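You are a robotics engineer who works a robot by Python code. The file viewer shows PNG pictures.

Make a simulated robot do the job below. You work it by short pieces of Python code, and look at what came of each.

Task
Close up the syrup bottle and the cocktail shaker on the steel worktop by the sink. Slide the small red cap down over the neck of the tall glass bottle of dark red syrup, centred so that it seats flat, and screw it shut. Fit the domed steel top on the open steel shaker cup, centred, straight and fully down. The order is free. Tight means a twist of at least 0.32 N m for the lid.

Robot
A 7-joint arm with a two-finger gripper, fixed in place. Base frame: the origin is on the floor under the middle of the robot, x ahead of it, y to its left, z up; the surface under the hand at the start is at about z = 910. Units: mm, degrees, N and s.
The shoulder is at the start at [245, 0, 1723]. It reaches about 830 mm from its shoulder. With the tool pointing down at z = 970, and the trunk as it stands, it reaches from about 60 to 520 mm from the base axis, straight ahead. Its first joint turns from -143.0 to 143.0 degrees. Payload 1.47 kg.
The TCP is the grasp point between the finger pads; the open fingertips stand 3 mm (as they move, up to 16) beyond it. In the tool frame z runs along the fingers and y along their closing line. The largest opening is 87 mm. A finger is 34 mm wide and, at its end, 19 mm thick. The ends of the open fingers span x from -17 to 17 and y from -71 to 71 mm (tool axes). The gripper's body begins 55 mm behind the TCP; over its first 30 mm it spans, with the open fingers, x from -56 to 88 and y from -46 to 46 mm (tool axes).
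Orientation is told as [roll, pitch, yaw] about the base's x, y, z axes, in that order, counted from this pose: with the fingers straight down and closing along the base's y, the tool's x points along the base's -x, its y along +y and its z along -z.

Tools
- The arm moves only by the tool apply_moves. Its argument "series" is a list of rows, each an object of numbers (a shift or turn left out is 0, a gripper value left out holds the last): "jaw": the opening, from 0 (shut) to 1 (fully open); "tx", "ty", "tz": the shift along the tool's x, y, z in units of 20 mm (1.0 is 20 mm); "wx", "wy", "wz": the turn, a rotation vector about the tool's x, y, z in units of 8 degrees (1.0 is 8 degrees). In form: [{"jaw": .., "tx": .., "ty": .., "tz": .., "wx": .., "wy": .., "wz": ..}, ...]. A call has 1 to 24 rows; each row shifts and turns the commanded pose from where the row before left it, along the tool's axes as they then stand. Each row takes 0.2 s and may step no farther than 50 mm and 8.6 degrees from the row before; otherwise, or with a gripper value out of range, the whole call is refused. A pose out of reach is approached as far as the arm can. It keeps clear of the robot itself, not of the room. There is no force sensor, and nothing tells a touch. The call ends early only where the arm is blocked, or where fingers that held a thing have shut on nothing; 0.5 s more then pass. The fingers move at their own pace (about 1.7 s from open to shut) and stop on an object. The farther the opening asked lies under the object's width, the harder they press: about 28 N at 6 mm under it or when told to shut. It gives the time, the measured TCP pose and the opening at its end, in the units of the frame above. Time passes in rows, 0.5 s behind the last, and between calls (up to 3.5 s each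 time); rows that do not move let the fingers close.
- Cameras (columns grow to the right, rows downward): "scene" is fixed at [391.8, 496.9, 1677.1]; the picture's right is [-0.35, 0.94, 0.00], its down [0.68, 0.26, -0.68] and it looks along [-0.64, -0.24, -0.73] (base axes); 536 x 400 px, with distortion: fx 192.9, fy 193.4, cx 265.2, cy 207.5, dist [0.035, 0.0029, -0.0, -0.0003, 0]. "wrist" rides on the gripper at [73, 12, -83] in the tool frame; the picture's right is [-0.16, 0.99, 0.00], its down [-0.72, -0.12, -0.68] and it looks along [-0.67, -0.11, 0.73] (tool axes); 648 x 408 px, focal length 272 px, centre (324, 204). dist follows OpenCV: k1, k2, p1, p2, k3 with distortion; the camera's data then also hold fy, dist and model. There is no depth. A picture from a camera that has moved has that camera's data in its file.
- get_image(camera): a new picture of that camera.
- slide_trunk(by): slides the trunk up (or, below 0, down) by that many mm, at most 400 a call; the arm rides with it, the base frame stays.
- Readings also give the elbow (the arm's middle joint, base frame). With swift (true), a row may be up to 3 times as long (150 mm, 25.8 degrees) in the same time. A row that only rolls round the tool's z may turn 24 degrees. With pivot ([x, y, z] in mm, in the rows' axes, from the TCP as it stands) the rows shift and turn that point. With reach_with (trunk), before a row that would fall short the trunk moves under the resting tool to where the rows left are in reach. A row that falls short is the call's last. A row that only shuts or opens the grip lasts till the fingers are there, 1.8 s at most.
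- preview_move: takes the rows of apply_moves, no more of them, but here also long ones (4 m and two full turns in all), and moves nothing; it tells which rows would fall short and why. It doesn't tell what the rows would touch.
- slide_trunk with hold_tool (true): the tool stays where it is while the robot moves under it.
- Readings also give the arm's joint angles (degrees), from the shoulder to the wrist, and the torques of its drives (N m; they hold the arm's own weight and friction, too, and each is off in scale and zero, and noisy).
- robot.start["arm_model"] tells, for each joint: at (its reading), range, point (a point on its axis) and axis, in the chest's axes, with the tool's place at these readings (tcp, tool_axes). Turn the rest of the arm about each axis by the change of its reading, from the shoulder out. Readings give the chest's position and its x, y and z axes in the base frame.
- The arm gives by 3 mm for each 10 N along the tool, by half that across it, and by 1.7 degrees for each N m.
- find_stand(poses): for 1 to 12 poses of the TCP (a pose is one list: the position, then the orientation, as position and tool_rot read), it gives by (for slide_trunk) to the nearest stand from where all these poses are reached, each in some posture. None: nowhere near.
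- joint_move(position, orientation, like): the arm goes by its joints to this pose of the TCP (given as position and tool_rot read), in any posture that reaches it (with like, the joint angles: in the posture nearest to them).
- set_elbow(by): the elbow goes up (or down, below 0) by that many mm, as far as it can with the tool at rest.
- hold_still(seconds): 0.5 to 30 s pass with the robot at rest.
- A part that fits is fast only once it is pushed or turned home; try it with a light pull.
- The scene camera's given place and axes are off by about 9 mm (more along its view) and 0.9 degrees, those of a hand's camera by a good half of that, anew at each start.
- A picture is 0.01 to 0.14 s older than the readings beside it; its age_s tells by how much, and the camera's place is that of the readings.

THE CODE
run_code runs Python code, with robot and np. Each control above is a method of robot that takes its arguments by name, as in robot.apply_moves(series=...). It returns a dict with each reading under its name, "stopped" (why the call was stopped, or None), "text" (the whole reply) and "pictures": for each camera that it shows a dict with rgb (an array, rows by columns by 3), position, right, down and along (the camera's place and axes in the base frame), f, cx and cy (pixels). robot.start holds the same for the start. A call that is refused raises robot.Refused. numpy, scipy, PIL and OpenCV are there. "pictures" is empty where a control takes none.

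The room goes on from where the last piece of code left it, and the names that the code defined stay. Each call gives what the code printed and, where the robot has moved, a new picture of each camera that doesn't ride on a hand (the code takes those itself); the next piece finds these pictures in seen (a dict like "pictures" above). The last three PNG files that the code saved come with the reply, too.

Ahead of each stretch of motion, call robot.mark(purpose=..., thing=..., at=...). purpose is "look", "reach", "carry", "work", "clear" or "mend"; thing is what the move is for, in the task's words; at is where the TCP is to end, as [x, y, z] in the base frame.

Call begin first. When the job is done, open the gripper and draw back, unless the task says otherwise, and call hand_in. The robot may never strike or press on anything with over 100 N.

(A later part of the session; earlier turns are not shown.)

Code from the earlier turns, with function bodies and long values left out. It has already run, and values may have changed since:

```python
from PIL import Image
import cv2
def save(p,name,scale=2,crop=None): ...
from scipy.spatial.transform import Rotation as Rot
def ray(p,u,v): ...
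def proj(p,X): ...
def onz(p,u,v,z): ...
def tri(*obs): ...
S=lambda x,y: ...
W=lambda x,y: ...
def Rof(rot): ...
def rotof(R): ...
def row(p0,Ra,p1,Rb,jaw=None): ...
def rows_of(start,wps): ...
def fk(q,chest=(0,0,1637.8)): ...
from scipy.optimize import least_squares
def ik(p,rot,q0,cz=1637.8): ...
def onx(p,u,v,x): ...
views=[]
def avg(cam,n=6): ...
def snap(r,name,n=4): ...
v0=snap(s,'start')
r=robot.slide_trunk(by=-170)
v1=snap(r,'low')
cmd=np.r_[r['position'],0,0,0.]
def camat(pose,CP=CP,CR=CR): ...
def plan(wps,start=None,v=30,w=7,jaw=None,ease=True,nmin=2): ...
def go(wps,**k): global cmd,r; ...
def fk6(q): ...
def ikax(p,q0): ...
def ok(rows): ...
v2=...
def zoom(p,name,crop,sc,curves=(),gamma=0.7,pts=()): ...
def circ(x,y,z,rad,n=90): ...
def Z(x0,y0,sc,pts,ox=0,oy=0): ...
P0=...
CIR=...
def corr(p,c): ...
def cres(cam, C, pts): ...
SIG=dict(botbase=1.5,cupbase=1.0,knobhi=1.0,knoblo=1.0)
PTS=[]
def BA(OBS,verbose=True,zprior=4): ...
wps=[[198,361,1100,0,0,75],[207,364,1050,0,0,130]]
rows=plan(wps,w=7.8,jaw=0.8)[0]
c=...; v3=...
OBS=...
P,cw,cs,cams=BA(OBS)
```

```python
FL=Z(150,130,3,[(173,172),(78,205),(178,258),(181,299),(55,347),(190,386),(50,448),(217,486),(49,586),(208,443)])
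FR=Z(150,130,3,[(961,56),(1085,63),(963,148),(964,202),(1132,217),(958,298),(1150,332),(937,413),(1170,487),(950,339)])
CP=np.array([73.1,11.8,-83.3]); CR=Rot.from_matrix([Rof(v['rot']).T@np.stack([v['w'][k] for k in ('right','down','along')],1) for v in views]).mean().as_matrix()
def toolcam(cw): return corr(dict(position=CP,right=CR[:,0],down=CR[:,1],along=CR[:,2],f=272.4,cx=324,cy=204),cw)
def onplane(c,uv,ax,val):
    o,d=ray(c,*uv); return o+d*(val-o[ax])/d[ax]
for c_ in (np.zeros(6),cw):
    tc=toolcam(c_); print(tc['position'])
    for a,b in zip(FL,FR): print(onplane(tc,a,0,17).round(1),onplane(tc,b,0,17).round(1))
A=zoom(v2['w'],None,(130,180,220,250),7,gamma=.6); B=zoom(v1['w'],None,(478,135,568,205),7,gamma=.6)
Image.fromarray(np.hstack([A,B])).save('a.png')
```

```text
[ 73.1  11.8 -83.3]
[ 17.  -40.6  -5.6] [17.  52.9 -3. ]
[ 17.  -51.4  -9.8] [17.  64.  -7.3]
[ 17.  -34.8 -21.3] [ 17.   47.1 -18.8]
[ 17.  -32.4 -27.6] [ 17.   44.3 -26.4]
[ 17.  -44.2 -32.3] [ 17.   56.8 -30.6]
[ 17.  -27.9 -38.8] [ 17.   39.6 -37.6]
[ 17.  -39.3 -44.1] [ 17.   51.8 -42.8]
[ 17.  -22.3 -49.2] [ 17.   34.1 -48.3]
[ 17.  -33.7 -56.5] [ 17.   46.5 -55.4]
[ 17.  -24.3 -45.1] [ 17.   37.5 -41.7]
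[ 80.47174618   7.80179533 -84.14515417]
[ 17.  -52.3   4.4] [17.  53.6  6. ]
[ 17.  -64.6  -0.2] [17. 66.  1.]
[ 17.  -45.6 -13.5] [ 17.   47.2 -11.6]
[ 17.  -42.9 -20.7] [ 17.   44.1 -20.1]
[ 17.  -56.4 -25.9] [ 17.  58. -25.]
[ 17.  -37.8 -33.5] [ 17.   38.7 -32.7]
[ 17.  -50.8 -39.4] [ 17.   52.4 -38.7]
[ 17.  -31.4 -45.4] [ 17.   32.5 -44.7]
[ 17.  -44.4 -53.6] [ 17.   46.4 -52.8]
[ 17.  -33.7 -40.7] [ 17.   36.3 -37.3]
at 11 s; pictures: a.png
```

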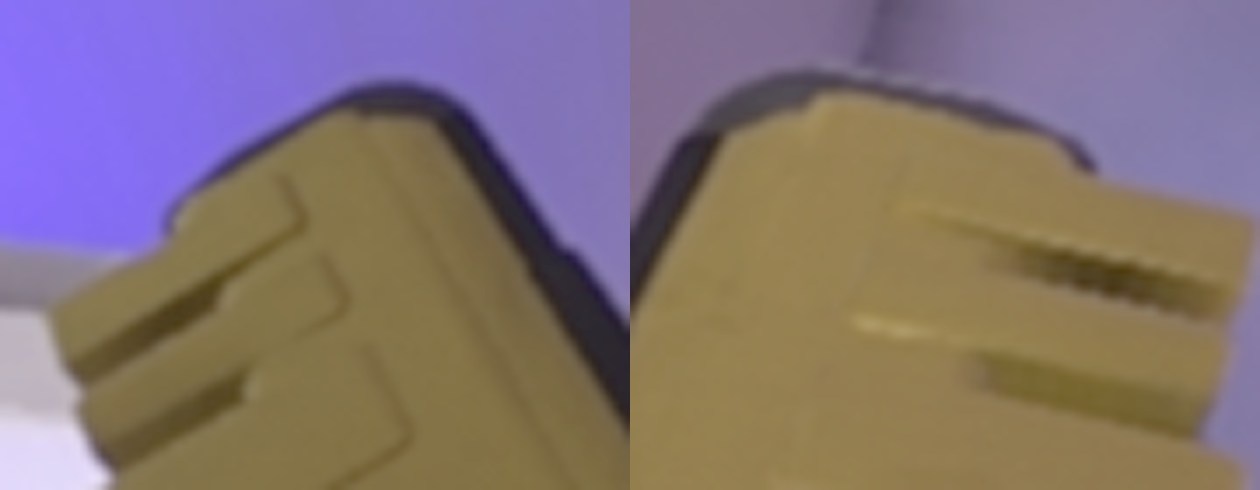

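```python
OL=Z(130,180,7,[(50,305),(390,82),(465,115),(80,405)]); OR=Z(478,135,7,[(1255,218),(810,70),(700,125),(1228,345)],630,0)
for c_ in (np.zeros(6),cw):
    tc=toolcam(c_)
    for a,b in zip(OL,OR): print(onplane(tc,a,0,17).round(1),onplane(tc,b,0,17).round(1))
for i,v in enumerate(views):
    v['w0']=v.get('w0',v['w'])
def fuse(v):
    w=dict(v['w0']); c=camat(np.r_[v['pos'],v['rot']],CP,CR)
    w['position']=(w['position']+c['position'])/2
    M=Rot.from_matrix([np.stack([x[k] for k in ('right','down','along')],1) for x in (w,c)]).mean().as_matrix()
    w['right'],w['down'],w['along']=M.T; v['w']=w
for v in views[2:]: fuse(v)
SIL=[(1,'bot',Z(355,55,6,[(58,270),(88,370),(120,470),(330,150),(400,245),(465,340)])),
(0,'bot',Z(345,30,9,[(92,330),(122,430),(158,535),(400,170),(450,245),(505,320)])),
(3,'bot',Z(355,190,9,[(140,380),(170,560),(205,750),(236,920)])),
('s','bot',Z(272,222,14,[(140,690),(168,530),(440,580),(405,740)]))]
CYL=dict(bot=('bx','by','bR'))
OBS+=[(3,'botbase',Z(355,190,9,[(150,265),(220,190),(330,135),(450,112),(560,128),(650,185)])),(0,'botbase',Z(345,30,9,[(100,200),(140,135),(200,92),(260,80),(320,92),(370,125)]))]
P0.update(bR=38,kr0=23.5,bz0=914,tz0=912); CIR.update(knoblo=('tx','ty','kz0','kr0'),botbase=('bx','by','bz0','br'))
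def sres(cam,C,pts):
    out=[]
    for a in pts:
        o,d=ray(cam,*a); n=np.array([-d[1],d[0]]); n/=np.linalg.norm(n); v=np.array(C[:2])-o[:2]
        dist=(v@d[:2])/(d[:2]@d[:2]); out.append((abs(v@n)-C[2])/(dist*(d@cam['along']))*cam['f'])
    return np.array(out)
def BA(verbose=True,zprior=4,extra=None):
    keys=list(P0); vs=sorted({o[0] for o in OBS+PTS+SIL if o[0]!='s'}); nk=len(keys)
    pn=sorted({p[1] for p in PTS})
    X0=[tri(*[((v0['sc'] if v=='s' else views[v]['w']),*uv) for v,n_,uv in PTS if n_==n])[0] for n in pn]
    x0=np.r_[[P0[k] for k in keys],np.zeros(12+6*len(vs)),np.ravel(X0)]
    def un(x):
        P=dict(zip(keys,x)); cw=x[nk:nk+6]; cs=x[nk+6:nk+12]; pv=x[nk+12:nk+12+6*len(vs)].reshape(-1,6)
        cams={v:corr(corr(views[v]['w'],cw),pv[i]) for i,v in enumerate(vs)}; cams['s']=corr(v0['sc'],cs)
        return P,cw,cs,pv,cams,dict(zip(pn,x[nk+12+6*len(vs):].reshape(-1,3)))
    def f(x):
        P,cw,cs,pv,cams,XX=un(x)
        out=[cres(cams[v],[P[k] for k in CIR[c]],pts)/SIG.get(c,.6) for v,c,pts in OBS]
        out+=[sres(cams[v],[P[k] for k in CYL[c]],pts)/.7 for v,c,pts in SIL]
        out+=[(proj(cams[v],XX[n])[0]-uv)/.5 for v,n,uv in PTS]
        tc=toolcam(cw); L=np.array([onplane(tc,a,0,17) for a in FL[:9]]); R_=np.array([onplane(tc,a,0,17) for a in FR[:9]])
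        out+=[[(L[:,1]+R_[:,1]).mean()/2/.4,(L[:,2]-R_[:,2]).mean()/.5]]
        out+=[cw/[4,4,5,.4,.4,.4],cs/[6,6,12,.6,.6,.6],(pv/[.4,.4,.4,.08,.08,.08]).ravel(),[(P['zt']-910)/zprior],(x[:nk]-x0[:nk])/100]
        if extra: out.append(extra(P))
        return np.concatenate(out)
    xs=x0.copy(); xs[nk:nk+6]=cw; xs[nk+6:nk+12]=cs; xs[:nk]=[P.get(k,P0[k]) for k in keys]
    rr=least_squares(f,xs,loss='soft_l1',f_scale=2,x_scale='jac',max_nfev=15); P_,cw_,cs_,pv,cams,XX=un(rr.x)
    sd=np.sqrt(np.diag(np.linalg.inv(rr.jac.T@rr.jac)))
    if verbose:
        print(', '.join(f'{k}={P_[k]:.1f}±{sd[i]:.1f}' for i,k in enumerate(keys)))
        print('cw',cw_.round(2),sd[nk:nk+6].round(2),'cs',cs_.round(2),toolcam(cw_)['position'].round(1))
        print([(v,c,round(float(np.sqrt(np.mean(cres(cams[v],[P_[k] for k in CIR[c]],pts)**2))),2)) for v,c,pts in OBS])
        print([(v,c,sres(cams[v],[P_[k] for k in CYL[c]],pts).round(1).tolist()) for v,c,pts in SIL])
        if PTS: print([(v,n,(proj(cams[v],XX[n])[0]-uv).round(1).tolist()) for v,n,uv in PTS],{k:x.round(1).tolist() for k,x in XX.items()})
    return P_,cw_,cs_,cams
P,cw,cs,cams=BA()
tc=toolcam(cw)
for a,b in zip(OL,OR): print(onplane(tc,a,0,17).round(1),onplane(tc,b,0,17).round(1))
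```

```text
[ 17.  -60.7 -20.8] [ 17.  74. -18.]
[ 17.  -48.9  -6.5] [17.  63.3 -3.4]
[ 17.  -43.4 -10.2] [17.  57.  -6.7]
[ 17.  -55.4 -27.8] [ 17.   68.6 -25.4]
[ 17.  -75.3 -12.7] [ 17.   77.2 -11.1]
[ 17.  -61.8   3.5] [17.  65.3  5.4]
[ 17.  -55.4  -0.7] [17.  58.3  1.8]
[ 17.  -69.3 -20.6] [ 17.   71.2 -19.3]
zt=912.0±3.2, ux=359.5±1.7, uy=374.8±0.9, uz=1048.4±3.4, ur=40.8±0.3, ur2=32.2±1.4, tx=202.6±0.4, ty=356.7±0.5, tr=44.2±0.4, kr=22.7±0.2, kz0=960.7±3.5, kz1=990.5±3.3, cx=-4.1±1.1, cy=160.1±1.2, cz=928.1±3.5, cr=15.7±0.3, bx=48.9±0.8, by=461.6±0.5, rz=1185.8±3.3, rr=15.4±0.2, br=36.3±1.0, mz=1210.0±100.0, mr=13.0±100.0, bR=36.5±0.3, kr0=23.6±0.4, bz0=906.3±3.9, tz0=912.0±100.0
cw [-5.4  -5.5  -4.58 -0.01 -0.33  0.72] [0.5  2.27 2.58 0.13 0.13 0.15] cs [-7.12 -0.7  12.41 -0.4  -0.39  0.31] [ 81.    7.6 -82.9]
[(2, 'cuprim', 0.39), (1, 'cuprim', 0.34), (0, 'cuprim', 0.34), ('s', 'cuprim', 0.49), (2, 'cupbase', 0.53), (1, 'cupbase', 0.37), (2, 'topbase', 0.53), (1, 'topbase', 0.71), (2, 'knoblo', 0.25), (1, 'knoblo', 0.74), (2, 'knobhi', 0.47), (1, 'knobhi', 0.47), ('s', 'knobhi', 0.99), (1, 'captop', 0.16), (0, 'captop', 0.18), (1, 'capbase', 0.22), (0, 'capbase', 0.2), (1, 'ring', 0.38), (0, 'ring', 0.36), ('s', 'ring', 0.25), (1, 'botbase', 0.43), (3, 'topbase', 0.39), (3, 'knoblo', 0.71), (3, 'knobhi', 0.96), (3, 'botbase', 0.15), (0, 'botbase', 0.22)]
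[(1, 'bot', [0.6, 0.5, -0.0, -0.3, 0.3, 0.3]), (0, 'bot', [0.3, 0.2, -0.4, 0.2, 0.1, 0.4]), (3, 'bot', [-0.2, -0.1, -0.3, -0.5]), ('s', 'bot', [-0.0, -0.6, -0.9, -0.1])]
[ 17.  -77.  -10.2] [17.  77.  -9.9]
[ 17.  -63.1   6.1] [17.  65.2  6.7]
[ 17.  -56.6   1.7] [17.  58.1  3.2]
[ 17.  -70.8 -18.3] [ 17.  71. -18.]
at 11 s; pictures: none, as the robot has not moved
```

```python
robot.mark(purpose='reach',thing='domed steel top',at=[202.6,356.7,982])
go([[203,357.3,1020,0,0,130],[202.6,356.7,982,0,0,130]],v=20,jaw=0.7)
v4=snap(r,'attop'); fuse(v4); save(v4['w'],'b.png',2)
c=corr(v4['w'],cw)
zoom(v4['w'],'a.png',(215,30,445,300),4,[proj(c,circ(*[P[k] for k in CIR[n]]))-.5 for n in ('topbase','knoblo','knobhi')])
```

```text
cmd [202.6 356.7 982.    0.    0.  130. ]
clock: 12.2
position: [203.0, 355.8, 982.1]
tool_rot: [0.1, 0.2, 130.0]
width: 62.2
joint angles: [-59.9, 6.2, -26.3, 15.0, -48.9, -29.9, -46.7]
joint torques: [0.19, 7.45, -4.55, 2.14, 0.1, -0.04, -0.07]
elbow: [181.8, 196.6, 1230.4]
joints allow a turn about the tool's z of: [210.0, -120.0]
trunk travel left (down, up): [-856.0, 384.0]
chest position: [-0.1, -1.9, 1480.3]
chest axes: [[1.0, 0.0, 0.0], [0.0, 1.0, 0.0], [0.0, 0.0, 1.0]]
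Traceback (most recent call last):
  File "code22", line 4, in <module>
    v4=snap(r,'attop'); fuse(v4); save(v4['w'],'b.png',2)
                        ~~~~^^^^
  File "code21", line 9, in fuse
    w=dict(v['w0']); c=camat(np.r_[v['pos'],v['rot']],CP,CR)
           ~^^^^^^
KeyError: 'w0'
at 12 s; pictures: scene
```

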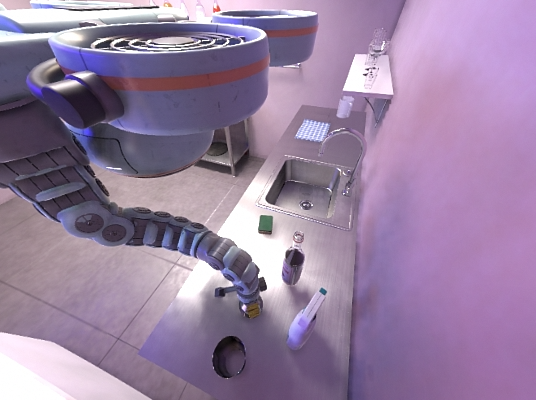

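```python
def shot(name):
    v=snap(r,name); v['w0']=v['w']; fuse(v); v['cmd']=cmd.copy(); print('view',len(views)-1); return v
v4['w0']=v4['w']; fuse(v4); save(v4['w'],'b.png',2)
c=corr(v4['w'],cw)
zoom(v4['w'],'a.png',(200,30,470,310),4,[proj(c,circ(*[P[k] for k in CIR[n]]))-.5 for n in ('topbase','knoblo','knobhi')])
```

```text
at 12 s; pictures: b.png, a.png
```

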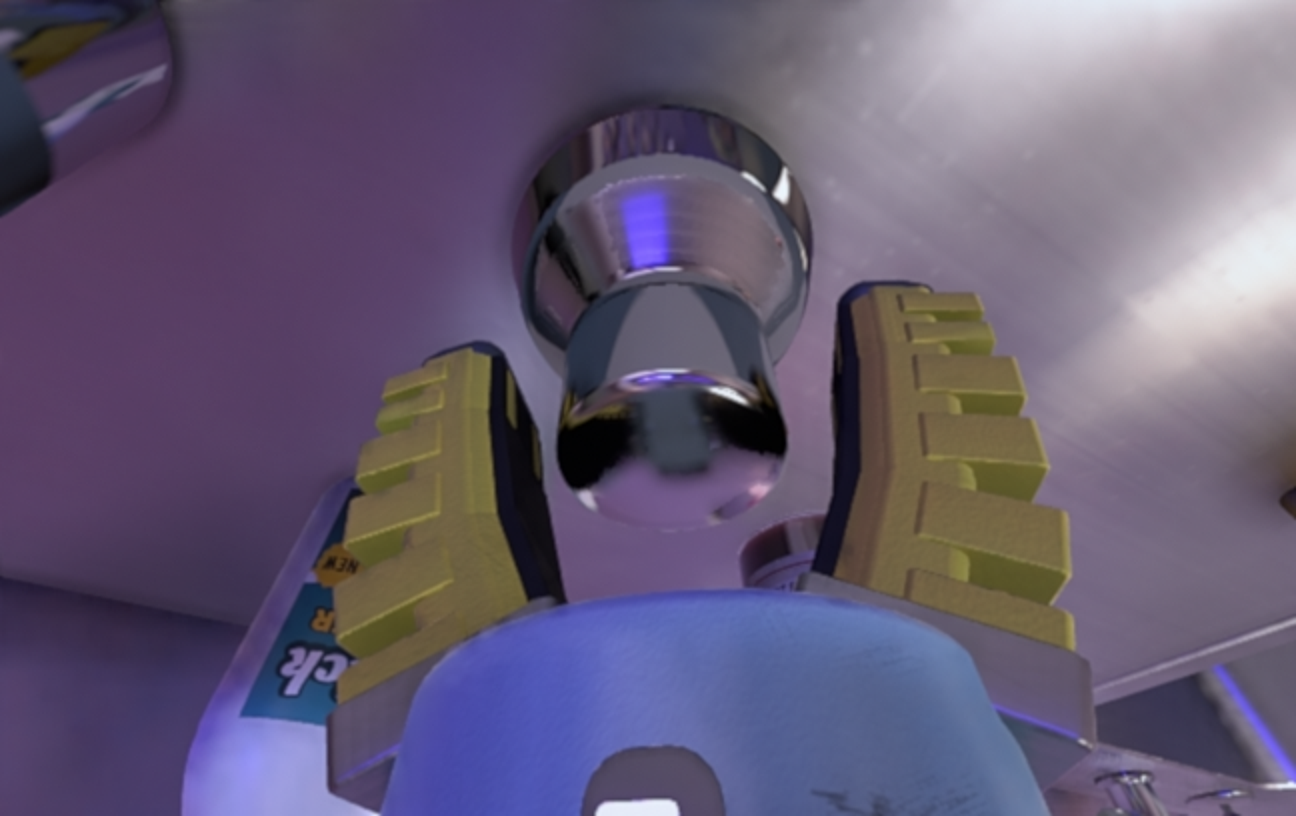

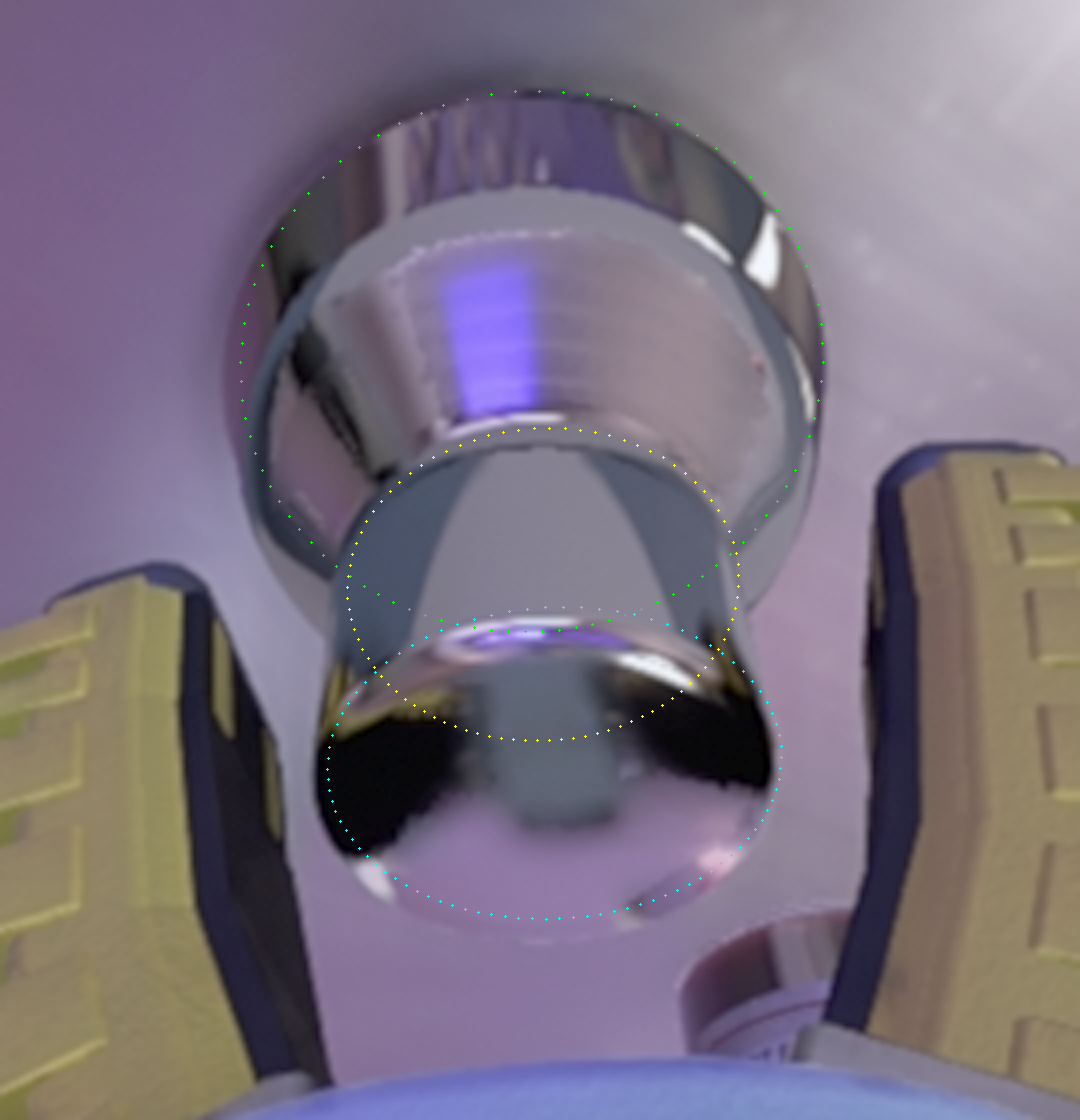

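```python
def grip(j):
    global r
    r=robot.apply_moves(series=[dict(jaw=float(j))]); print(r['text'])
robot.mark(purpose='reach',thing='domed steel top',at=[202.6,356.7,982])
grip(0.3)
v5=shot('gripped'); save(v5['w'],'b.png',2)
c=corr(v5['w'],cw)
zoom(v5['w'],'a.png',(200,30,470,310),4,[proj(c,circ(*[P[k] for k in CIR[n]]))-.5 for n in ('topbase','knoblo','knobhi')])
```

```text
clock: 13.4
position: [202.9, 355.9, 982.5]
tool_rot: [0.1, 0.2, 130.0]
width: 39.6
joint angles: [-60.0, 6.2, -26.3, 15.1, -48.9, -29.9, -46.7]
joint torques: [0.27, 6.06, -4.45, 1.33, 0.2, -0.04, -0.11]
elbow: [182.1, 199.5, 1230.1]
joints allow a turn about the tool's z of: [210.0, -120.0]
trunk travel left (down, up): [-856.0, 384.0]
chest position: [-0.1, -1.9, 1480.3]
chest axes: [[1.0, 0.0, 0.0001], [0.0, 1.0, 0.0001], [-0.0001, -0.0001, 1.0]]
view 5
at 13 s; pictures: scene, b.png, a.png
```

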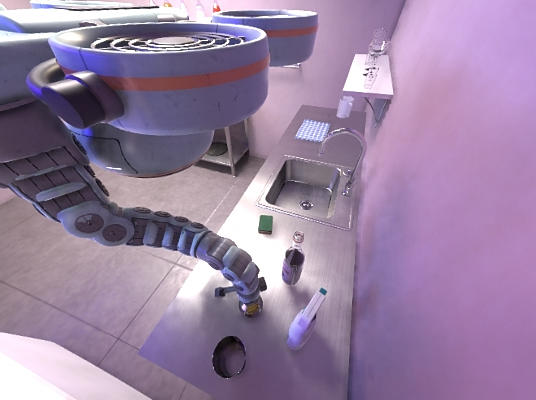

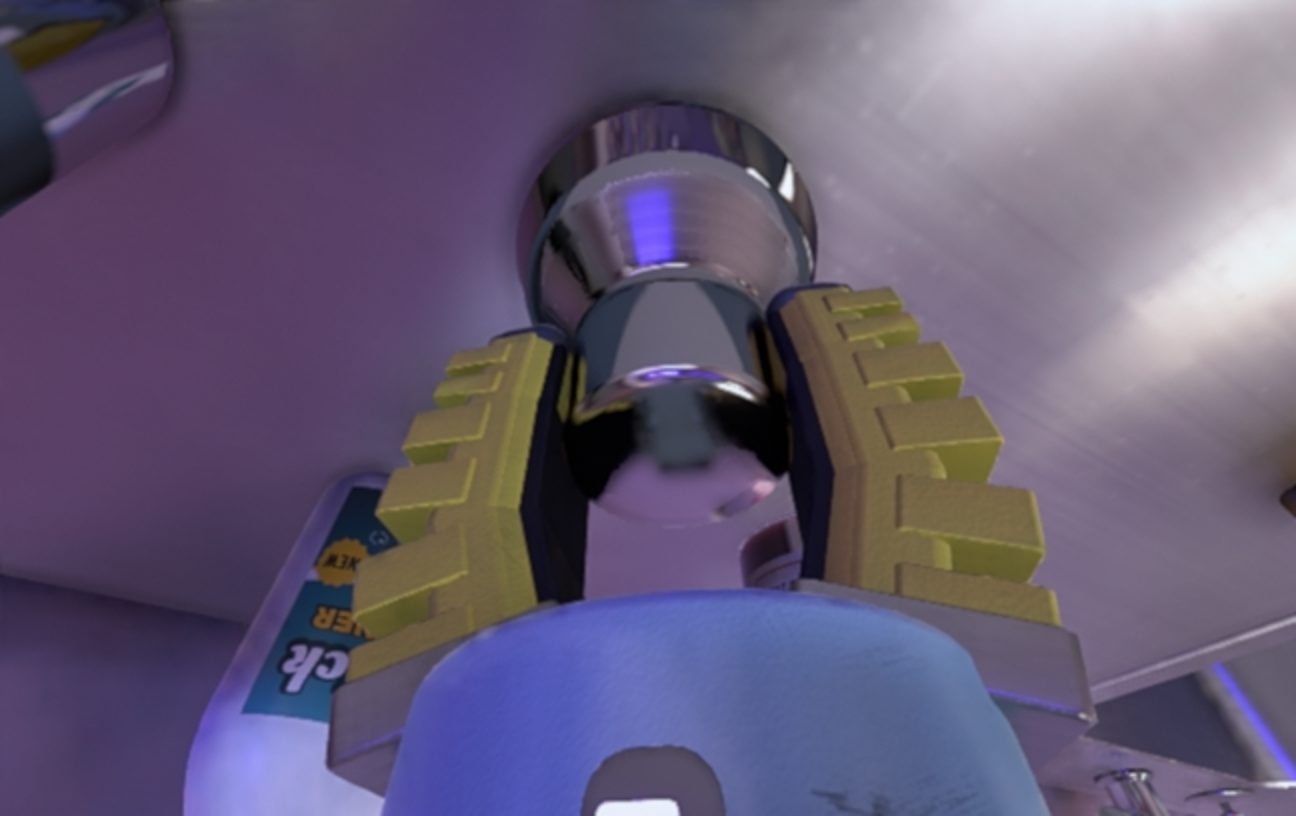

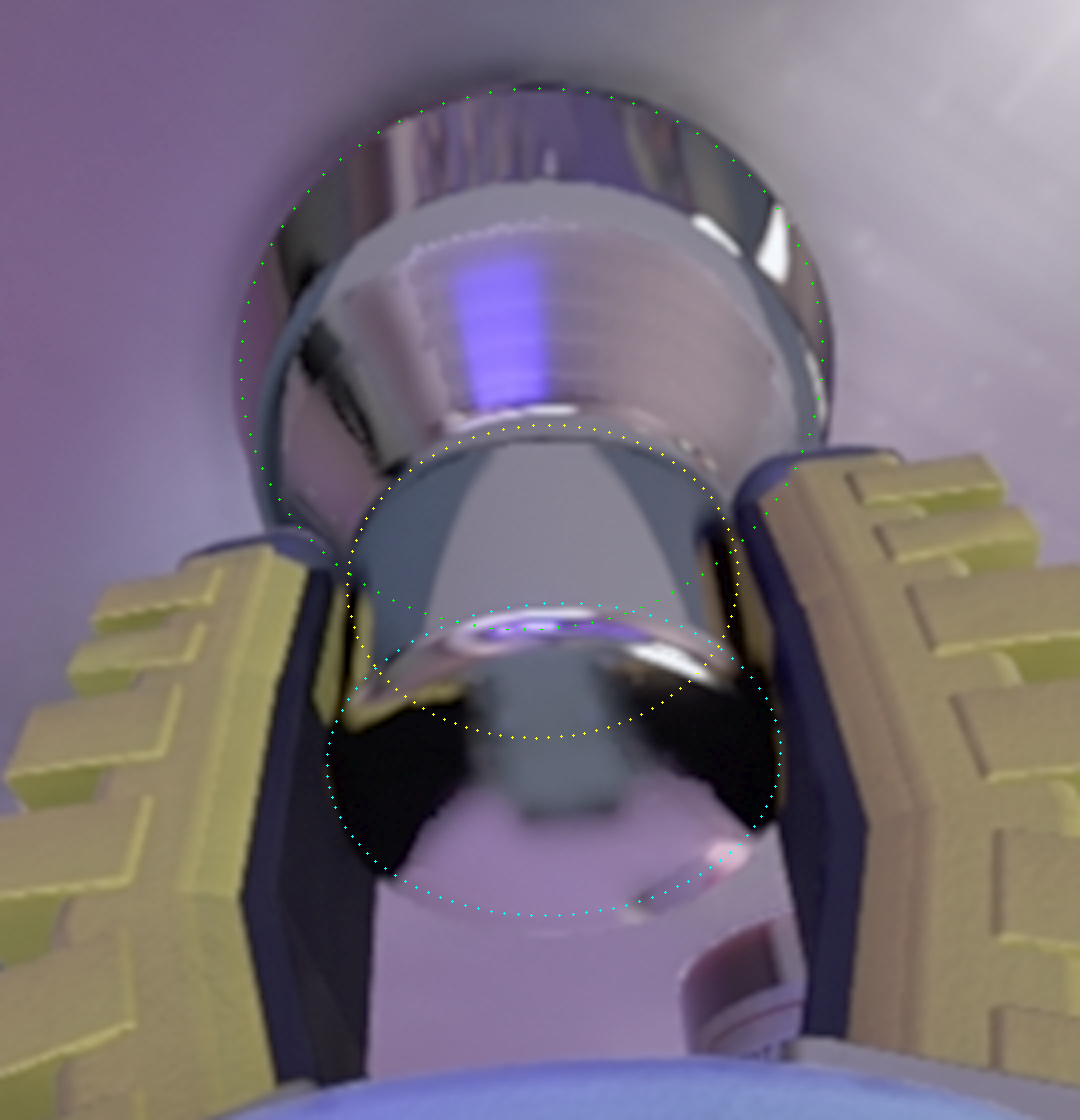

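```python
wps=[[203,356.8,1030,0,0,130],[215,358,1100,0,0,130],[250,362,1137,0,0,130],[315,370,1140,0,0,130]]
if ok(plan(wps,v=25)[0]):
    robot.mark(purpose='carry',thing='domed steel top',at=[359.5,374.8,1105])
    go(wps,v=25); v6=shot('nearcup'); save(v6['w'],'b.png',2)
    c=corr(v6['w'],cw); dd=v6['cmd'][:3]-v5['cmd'][:3]
    zoom(v6['w'],'a.png',(170,0,430,200),5,[proj(c,circ(*[P[k] for k in CIR['topbase']])+dd)-.5,proj(c,circ(*[P[k] for k in CIR['cuprim']]))-.5])
```

```text
12 every row is in reach
STOPPED stopped in row 10: the held thing left the tool; the commanded pose is now the measured one
cmd [ 315.  370. 1140.    0.    0.  130.]
clock: 15.9
position: [282.3, 367.0, 1138.8]
tool_rot: [0.2, 0.2, 130.1]
width: 28.0
joint angles: [-57.5, 9.8, -35.3, 22.1, -69.9, -39.7, -71.1]
joint torques: [0.34, 8.12, -3.62, 1.71, -0.05, -0.04, -0.04]
elbow: [198.6, 228.8, 1322.3]
joints allow a turn about the tool's z of: [240.0, -100.0]
trunk travel left (down, up): [-856.0, 384.0]
chest position: [-0.1, -1.9, 1480.3]
chest axes: [[1.0, 0.0, 0.0], [0.0, 1.0, 0.0], [0.0, 0.0, 1.0]]
stopped in row 10: the held thing left the tool; the commanded pose is now the measured one
view 6
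at 16 s; pictures: scene, b.png, a.png
```

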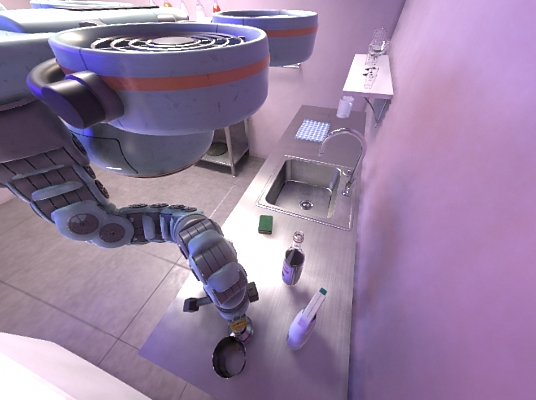

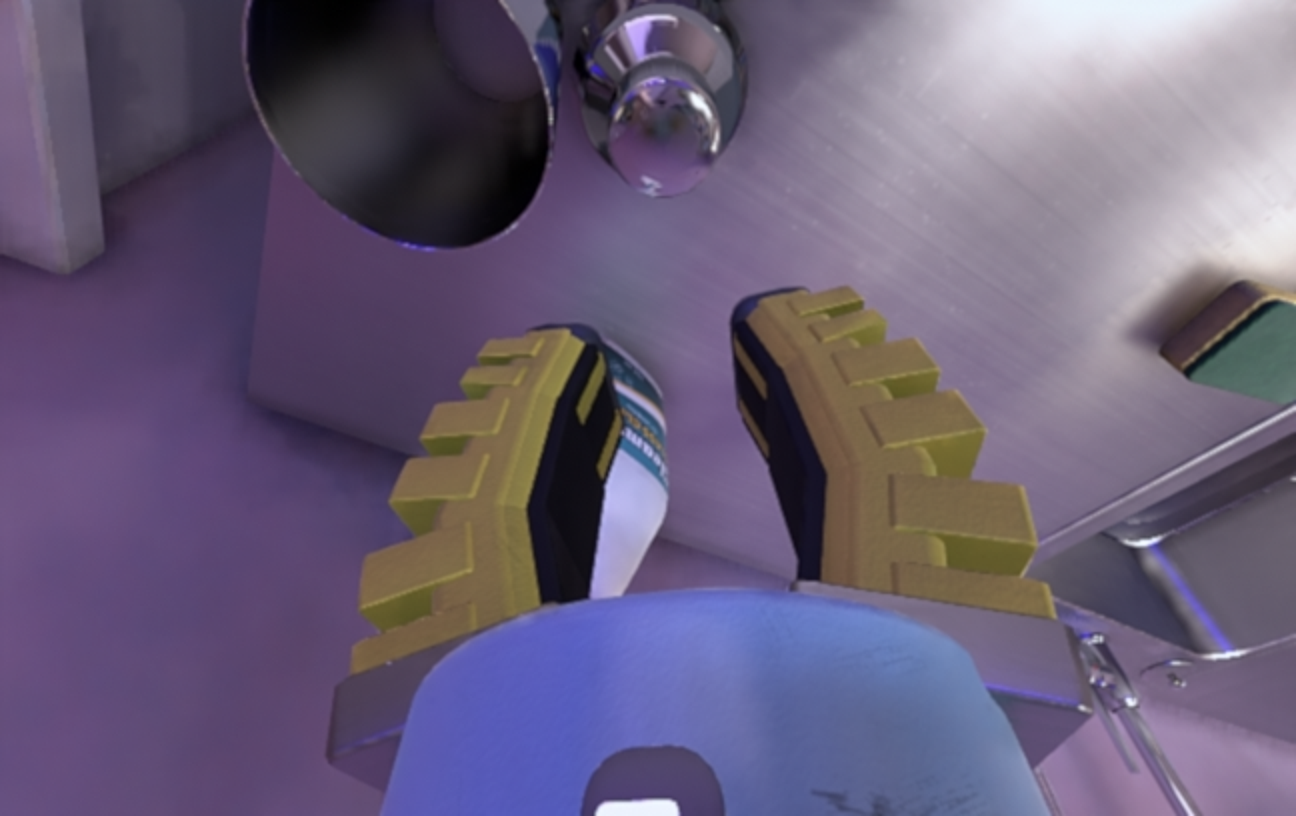

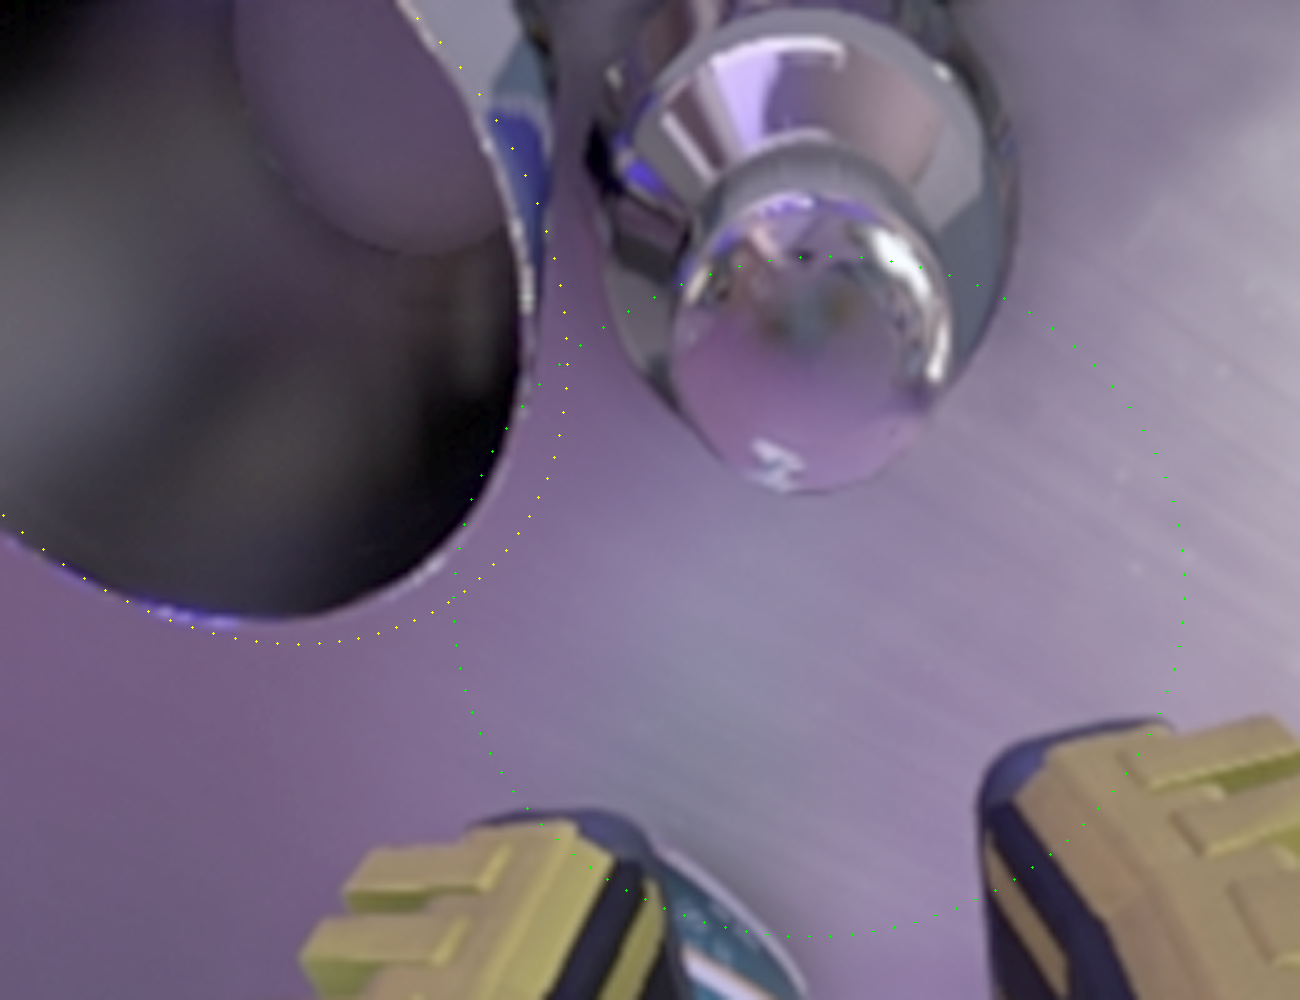

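```python
tc=toolcam(cw)
for nm,pts in dict(v5=Z(200,30,4,[(330,572),(738,505),(278,890),(835,830),(290,530),(800,452)]),v4=Z(200,30,4,[(208,595),(876,490),(228,890),(885,825),(160,563),(950,443)]),v6=Z(170,0,5,[(645,862),(982,810),(590,810),(1050,735)])).items():
    print(nm,[onplane(tc,a,0,17).round(1).tolist() for a in pts])
A=zoom(v0['sc'],None,(205,313,265,383),9); B=zoom(v6['sc'],None,(205,313,265,383),9)
Image.fromarray(np.hstack([A,B])).save('a.png')
zoom(v6['w'],'b.png',(115,0,385,135),5)
zoom(v5['w'],'c.png',(245,125,435,300),6,gamma=.45)
```

```text
v5 [[17.0, -20.8, 9.5], [17.0, 21.6, 10.8], [17.0, -20.3, -31.6], [17.0, 21.5, -31.8], [17.0, -26.4, 18.6], [17.0, 29.4, 18.8]]
v4 [[17.0, -34.0, 8.5], [17.0, 35.0, 9.9], [17.0, -24.5, -31.1], [17.0, 25.1, -31.9], [17.0, -41.0, 15.9], [17.0, 44.0, 16.3]]
v6 [[17.0, -13.6, 8.2], [17.0, 14.1, 8.6], [17.0, -19.2, 17.2], [17.0, 20.9, 18.1]]
at 16 s; pictures: a.png, b.png, c.png
```

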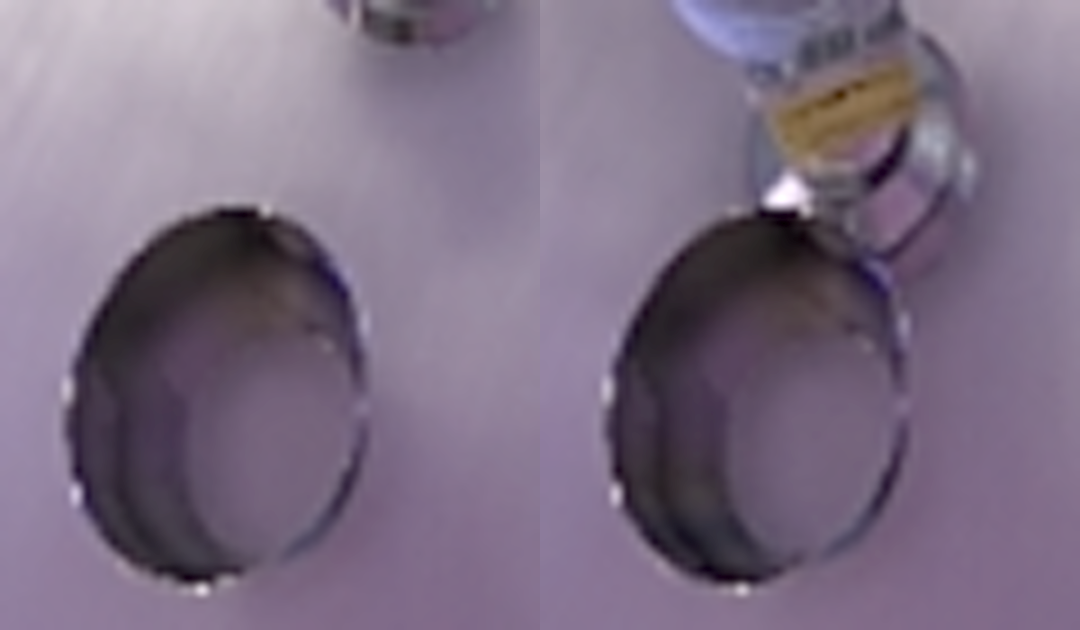

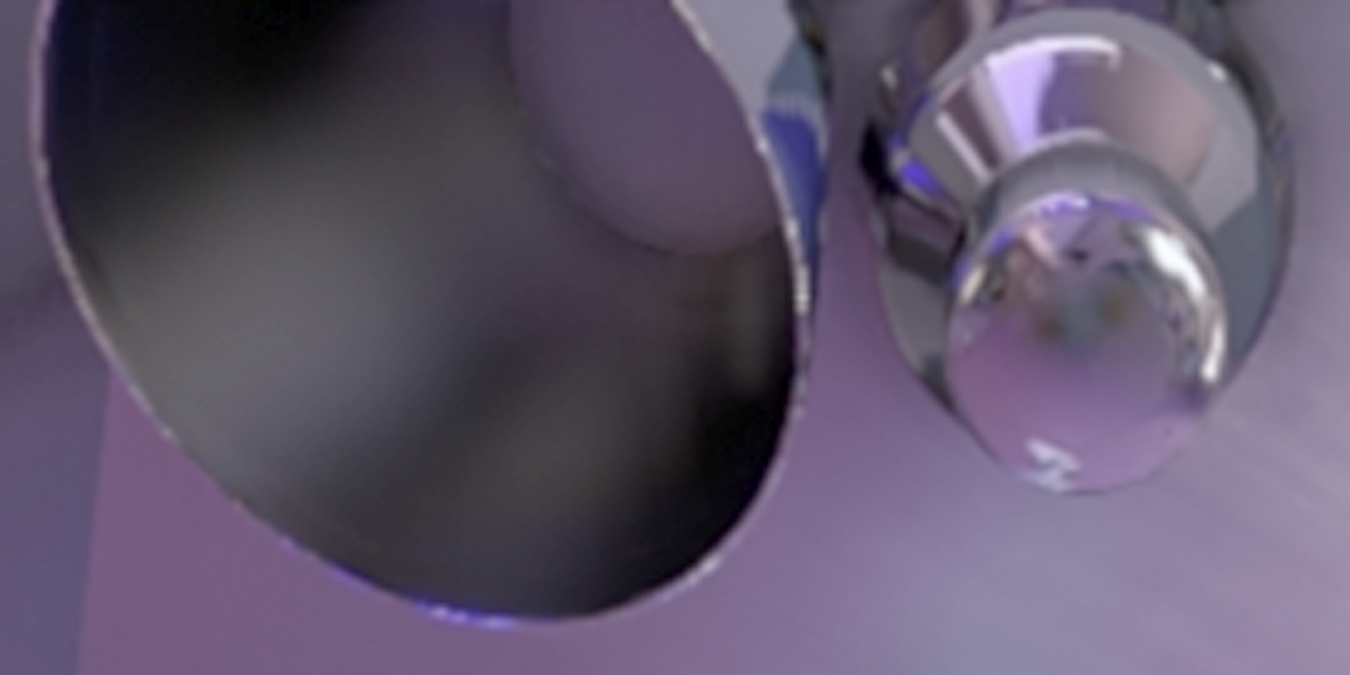

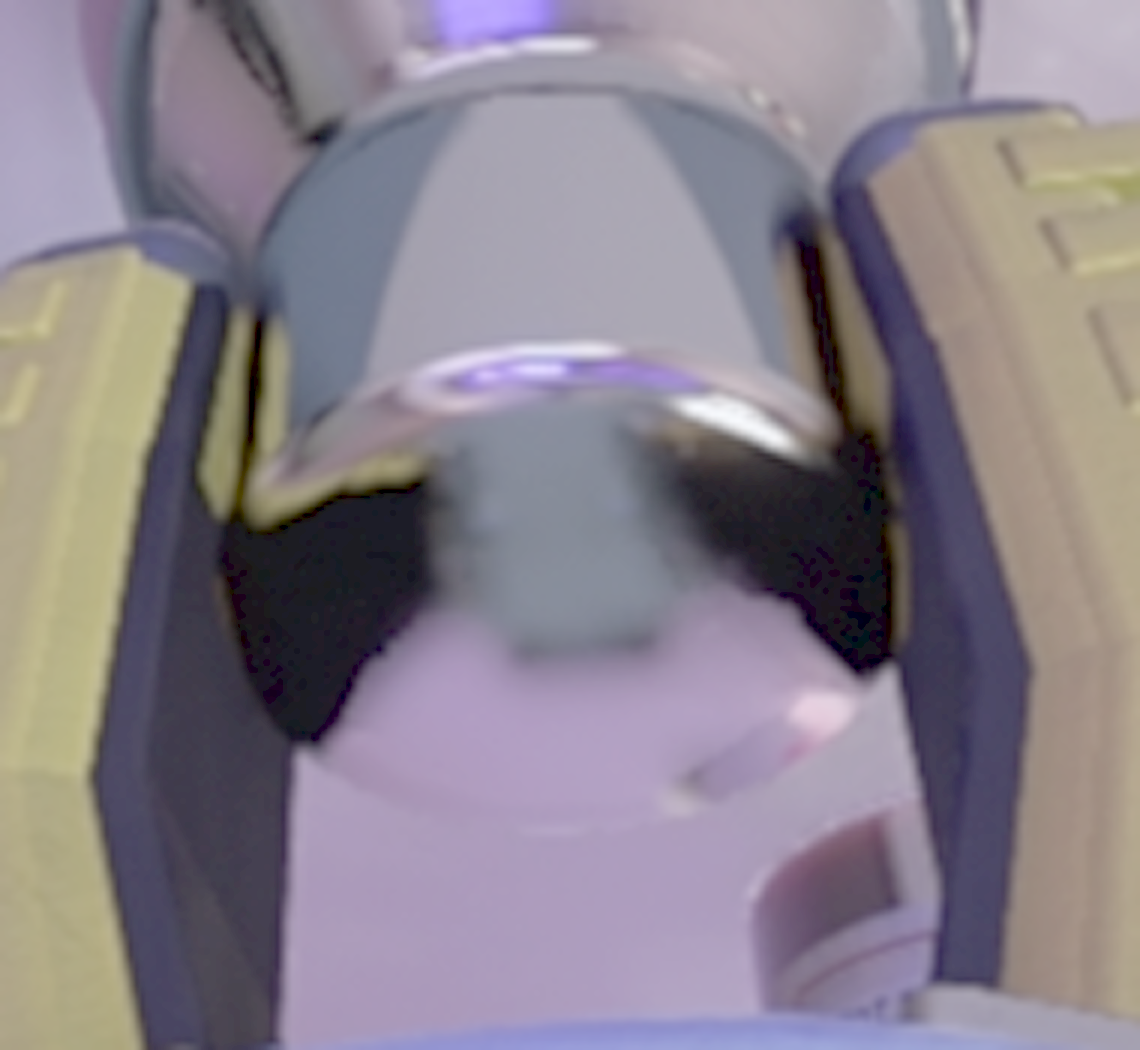

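```python
P0.update(t2x=280,t2y=360,kz2=963,kr2=24)
CIR.update(topbase2=('t2x','t2y','zt','tr'),knoblo2=('t2x','t2y','kz0','kr0'),knobhi2=('t2x','t2y','kz1','kr'))
SIG.update(knobhi2=1.,knoblo2=1.,topbase2=1.)
OBS+=[(6,'cuprim',Z(115,0,5,[(46,10),(37,100),(44,200),(72,290),(112,365),(170,437),(240,505),(290,543),(350,578),(430,610),(500,623),(570,620),(640,603),(708,566),(762,500),(795,410),(803,300),(790,220),(760,143),(720,70),(680,8)])),
(6,'knobhi2',Z(115,0,5,[(945,350),(958,280),(1005,220),(1080,194),(1150,208),(1205,260),(1228,335),(1210,410),(1160,468),(1080,492),(1000,465),(960,410)])),
(6,'knoblo2',Z(115,0,5,[(975,205),(1015,160),(1080,141),(1140,155),(1190,200)])),
(6,'topbase2',Z(115,0,5,[(862,150),(875,70),(1240,15),(1275,80),(1295,170)])),
(4,'topbase',Z(200,30,4,[(228,330),(265,240),(320,175),(385,128),(460,100),(540,91),(620,101),(700,138),(770,205),(812,280),(826,350)])),
]
P,cw,cs,cams=BA()
print(np.hypot(P['ux']-P['t2x'],P['uy']-P['t2y']),np.degrees(np.arctan2(P['uy']-P['t2y'],P['ux']-P['t2x'])))
for i in cams:
    if i!='s': print(i,(cams[i]['position']-corr(views[i]['w'],cw)['position']).round(1))
zoom(v6['w'],'b.png',(115,0,385,135),5,[proj(cams[6],circ(*[P[k] for k in CIR[n]]))-.5 for n in ('topbase2','knoblo2','knobhi2','cuprim','cupbase')])
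A=zoom(v6['sc'],None,(175,255,275,345),6); B=zoom(v3['sc'],None,(195,240,295,330),6); C=zoom(v0['sc'],None,(245,60,345,150),6);D=zoom(v2['sc'],None,(195,210,295,300),6)
Image.fromarray(np.vstack([np.hstack([A,B]),np.hstack([C,D])])).save('a.png')
```

```text
zt=913.8±3.4, ux=364.7±0.8, uy=375.3±0.7, uz=1045.2±3.4, ur=41.7±0.2, ur2=36.5±1.0, tx=203.4±0.4, ty=356.9±0.4, tr=43.8±0.3, kr=22.4±0.2, kz0=960.4±3.7, kz1=989.9±3.4, cx=-2.6±1.0, cy=162.3±1.0, cz=929.7±3.6, cr=15.6±0.3, bx=50.2±0.7, by=461.5±0.4, rz=1183.8±3.4, rr=15.3±0.2, br=35.6±1.0, mz=1210.0±100.0, mr=13.0±100.0, bR=36.4±0.3, kr0=23.3±0.4, bz0=905.3±4.0, tz0=912.0±100.0, t2x=286.2±0.7, t2y=356.9±0.6, kz2=963.0±100.0, kr2=24.0±100.0
cw [-5.66 -7.16 -2.14 -0.26 -0.24  0.78] [0.49 2.33 2.59 0.11 0.12 0.14] cs [-7.4   1.14  4.23 -0.25 -0.54  0.1 ] [ 80.6   7.3 -80. ]
[(2, 'cuprim', 0.46), (1, 'cuprim', 0.53), (0, 'cuprim', 0.56), ('s', 'cuprim', 0.39), (2, 'cupbase', 1.12), (1, 'cupbase', 0.66), (2, 'topbase', 0.51), (1, 'topbase', 0.89), (2, 'knoblo', 0.23), (1, 'knoblo', 0.76), (2, 'knobhi', 0.51), (1, 'knobhi', 0.63), ('s', 'knobhi', 0.37), (1, 'captop', 0.17), (0, 'captop', 0.2), (1, 'capbase', 0.27), (0, 'capbase', 0.25), (1, 'ring', 0.4), (0, 'ring', 0.45), ('s', 'ring', 0.11), (1, 'botbase', 0.52), (3, 'topbase', 0.38), (3, 'knoblo', 0.73), (3, 'knobhi', 0.95), (3, 'botbase', 0.25), (0, 'botbase', 0.32), (6, 'cuprim', 0.43), (6, 'knobhi2', 0.46), (6, 'knoblo2', 0.28), (6, 'topbase2', 1.37), (4, 'topbase', 0.52)]
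[(1, 'bot', [0.7, 0.5, 0.1, -0.4, 0.3, 0.3]), (0, 'bot', [0.2, 0.1, -0.5, 0.2, 0.1, 0.4]), (3, 'bot', [-0.2, -0.1, -0.3, -0.5]), ('s', 'bot', [0.1, -0.5, -0.7, 0.1])]
80.62875493846452 13.163045860672325
0 [-0.5 -0.1 -0.1]
1 [ 0.5 -0.   0.2]
2 [-0.1  0.   0.4]
3 [ 0.6 -0.1  0.1]
4 [-0.2  0.1 -0.2]
6 [-0.3  0.1 -0.4]
at 16 s; pictures: b.png, a.png
```

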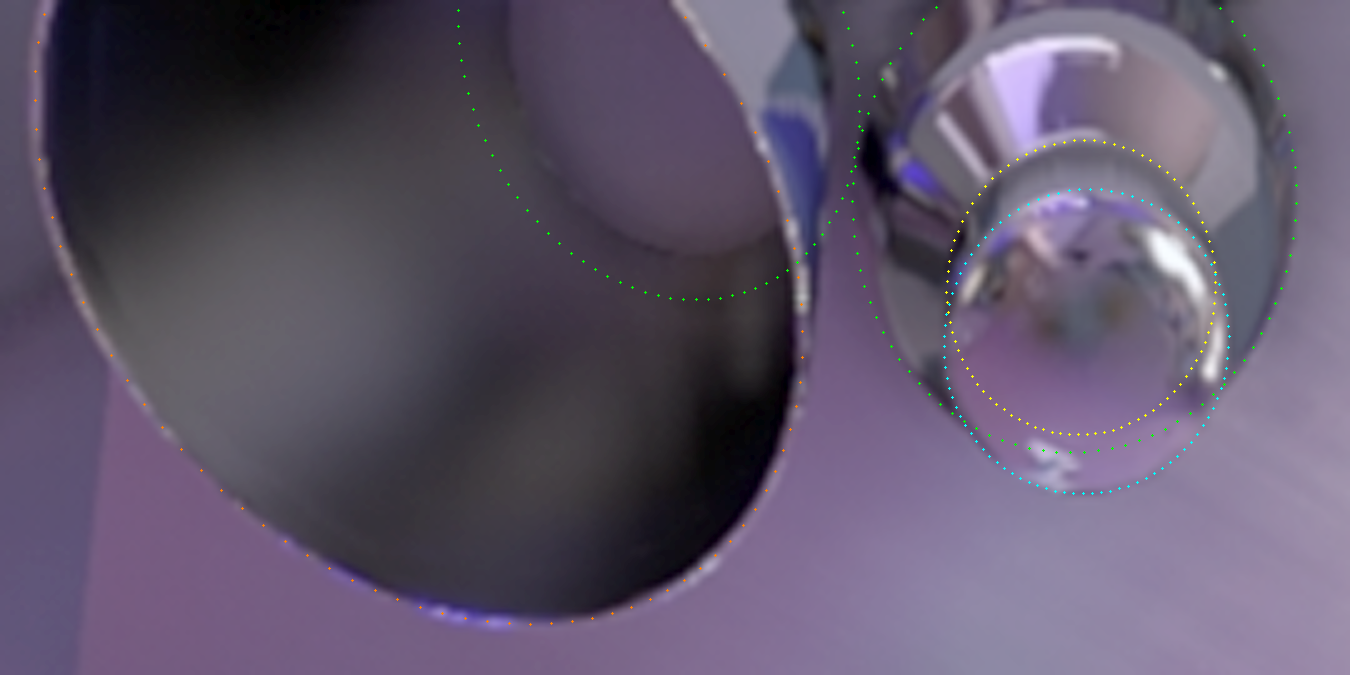

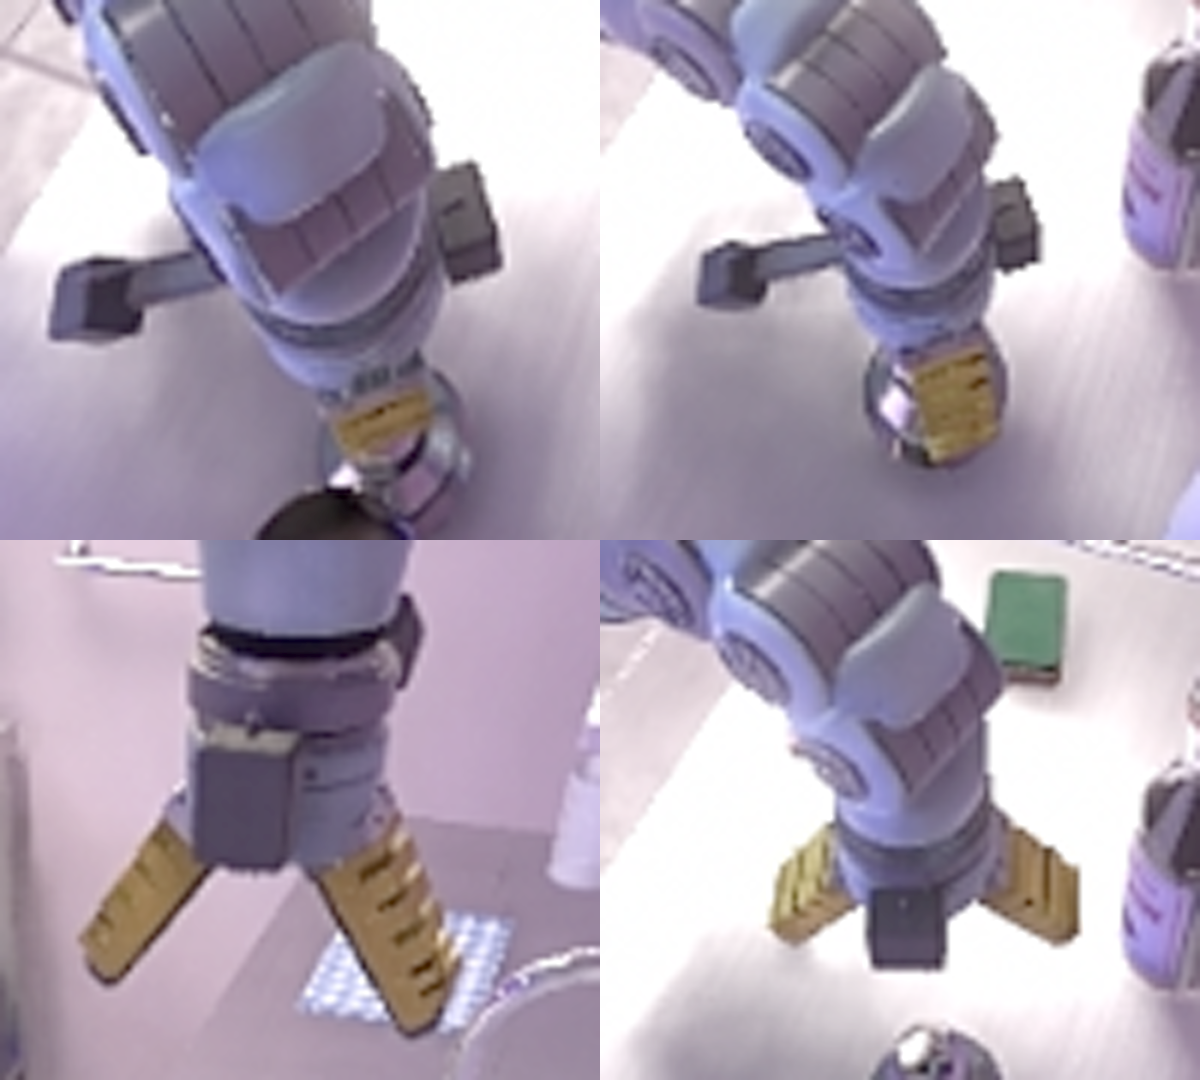

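```python
def tiles(items,name,half=12,sc=14,cols=4,gamma=.7):
    ims=[]
    for p,(u,v) in items:
        x0,y0=int(u)-half,int(v)-half
        q=dict(rgb=cv2.copyMakeBorder(p['rgb'],50,50,50,50,cv2.BORDER_CONSTANT))
        im=zoom(q,None,(x0+50,y0+50,x0+2*half+50,y0+2*half+50),sc,gamma=gamma).astype(float)
        a,b=np.percentile(im,[1,99.5]); im=np.clip((im-a)/(b-a)*255,0,255).astype(np.uint8); im[0]=255; im[:,0]=255
        ims.append(im); print(len(ims)-1,(x0,y0))
    while len(ims)%cols: ims.append(ims[0]*0)
    Image.fromarray(np.vstack([np.hstack(ims[i:i+cols]) for i in range(0,len(ims),cols)])).save(name)
tiles([(v0['w'],(259,213)),(v1['w'],(249,255)),(v2['w'],(124,213)),(v0['sc'],(139,353)),(v6['w'],(124,198)),(v3['w'],(18,228))],'a.png',cols=3)
A=zoom(v1['w'],None,(308,147,364,211),10,gamma=.5); B=zoom(v0['w'],None,(305,108,361,172),10,gamma=.5)
Image.fromarray(np.hstack([A,B])).save('b.png')
zoom(v4['w'],'c.png',(245,40,420,200),7,gamma=.5)
```

```text
0 (247, 201)
1 (237, 243)
2 (112, 201)
3 (127, 341)
4 (112, 186)
5 (6, 216)
at 16 s; pictures: a.png, b.png, c.png
```

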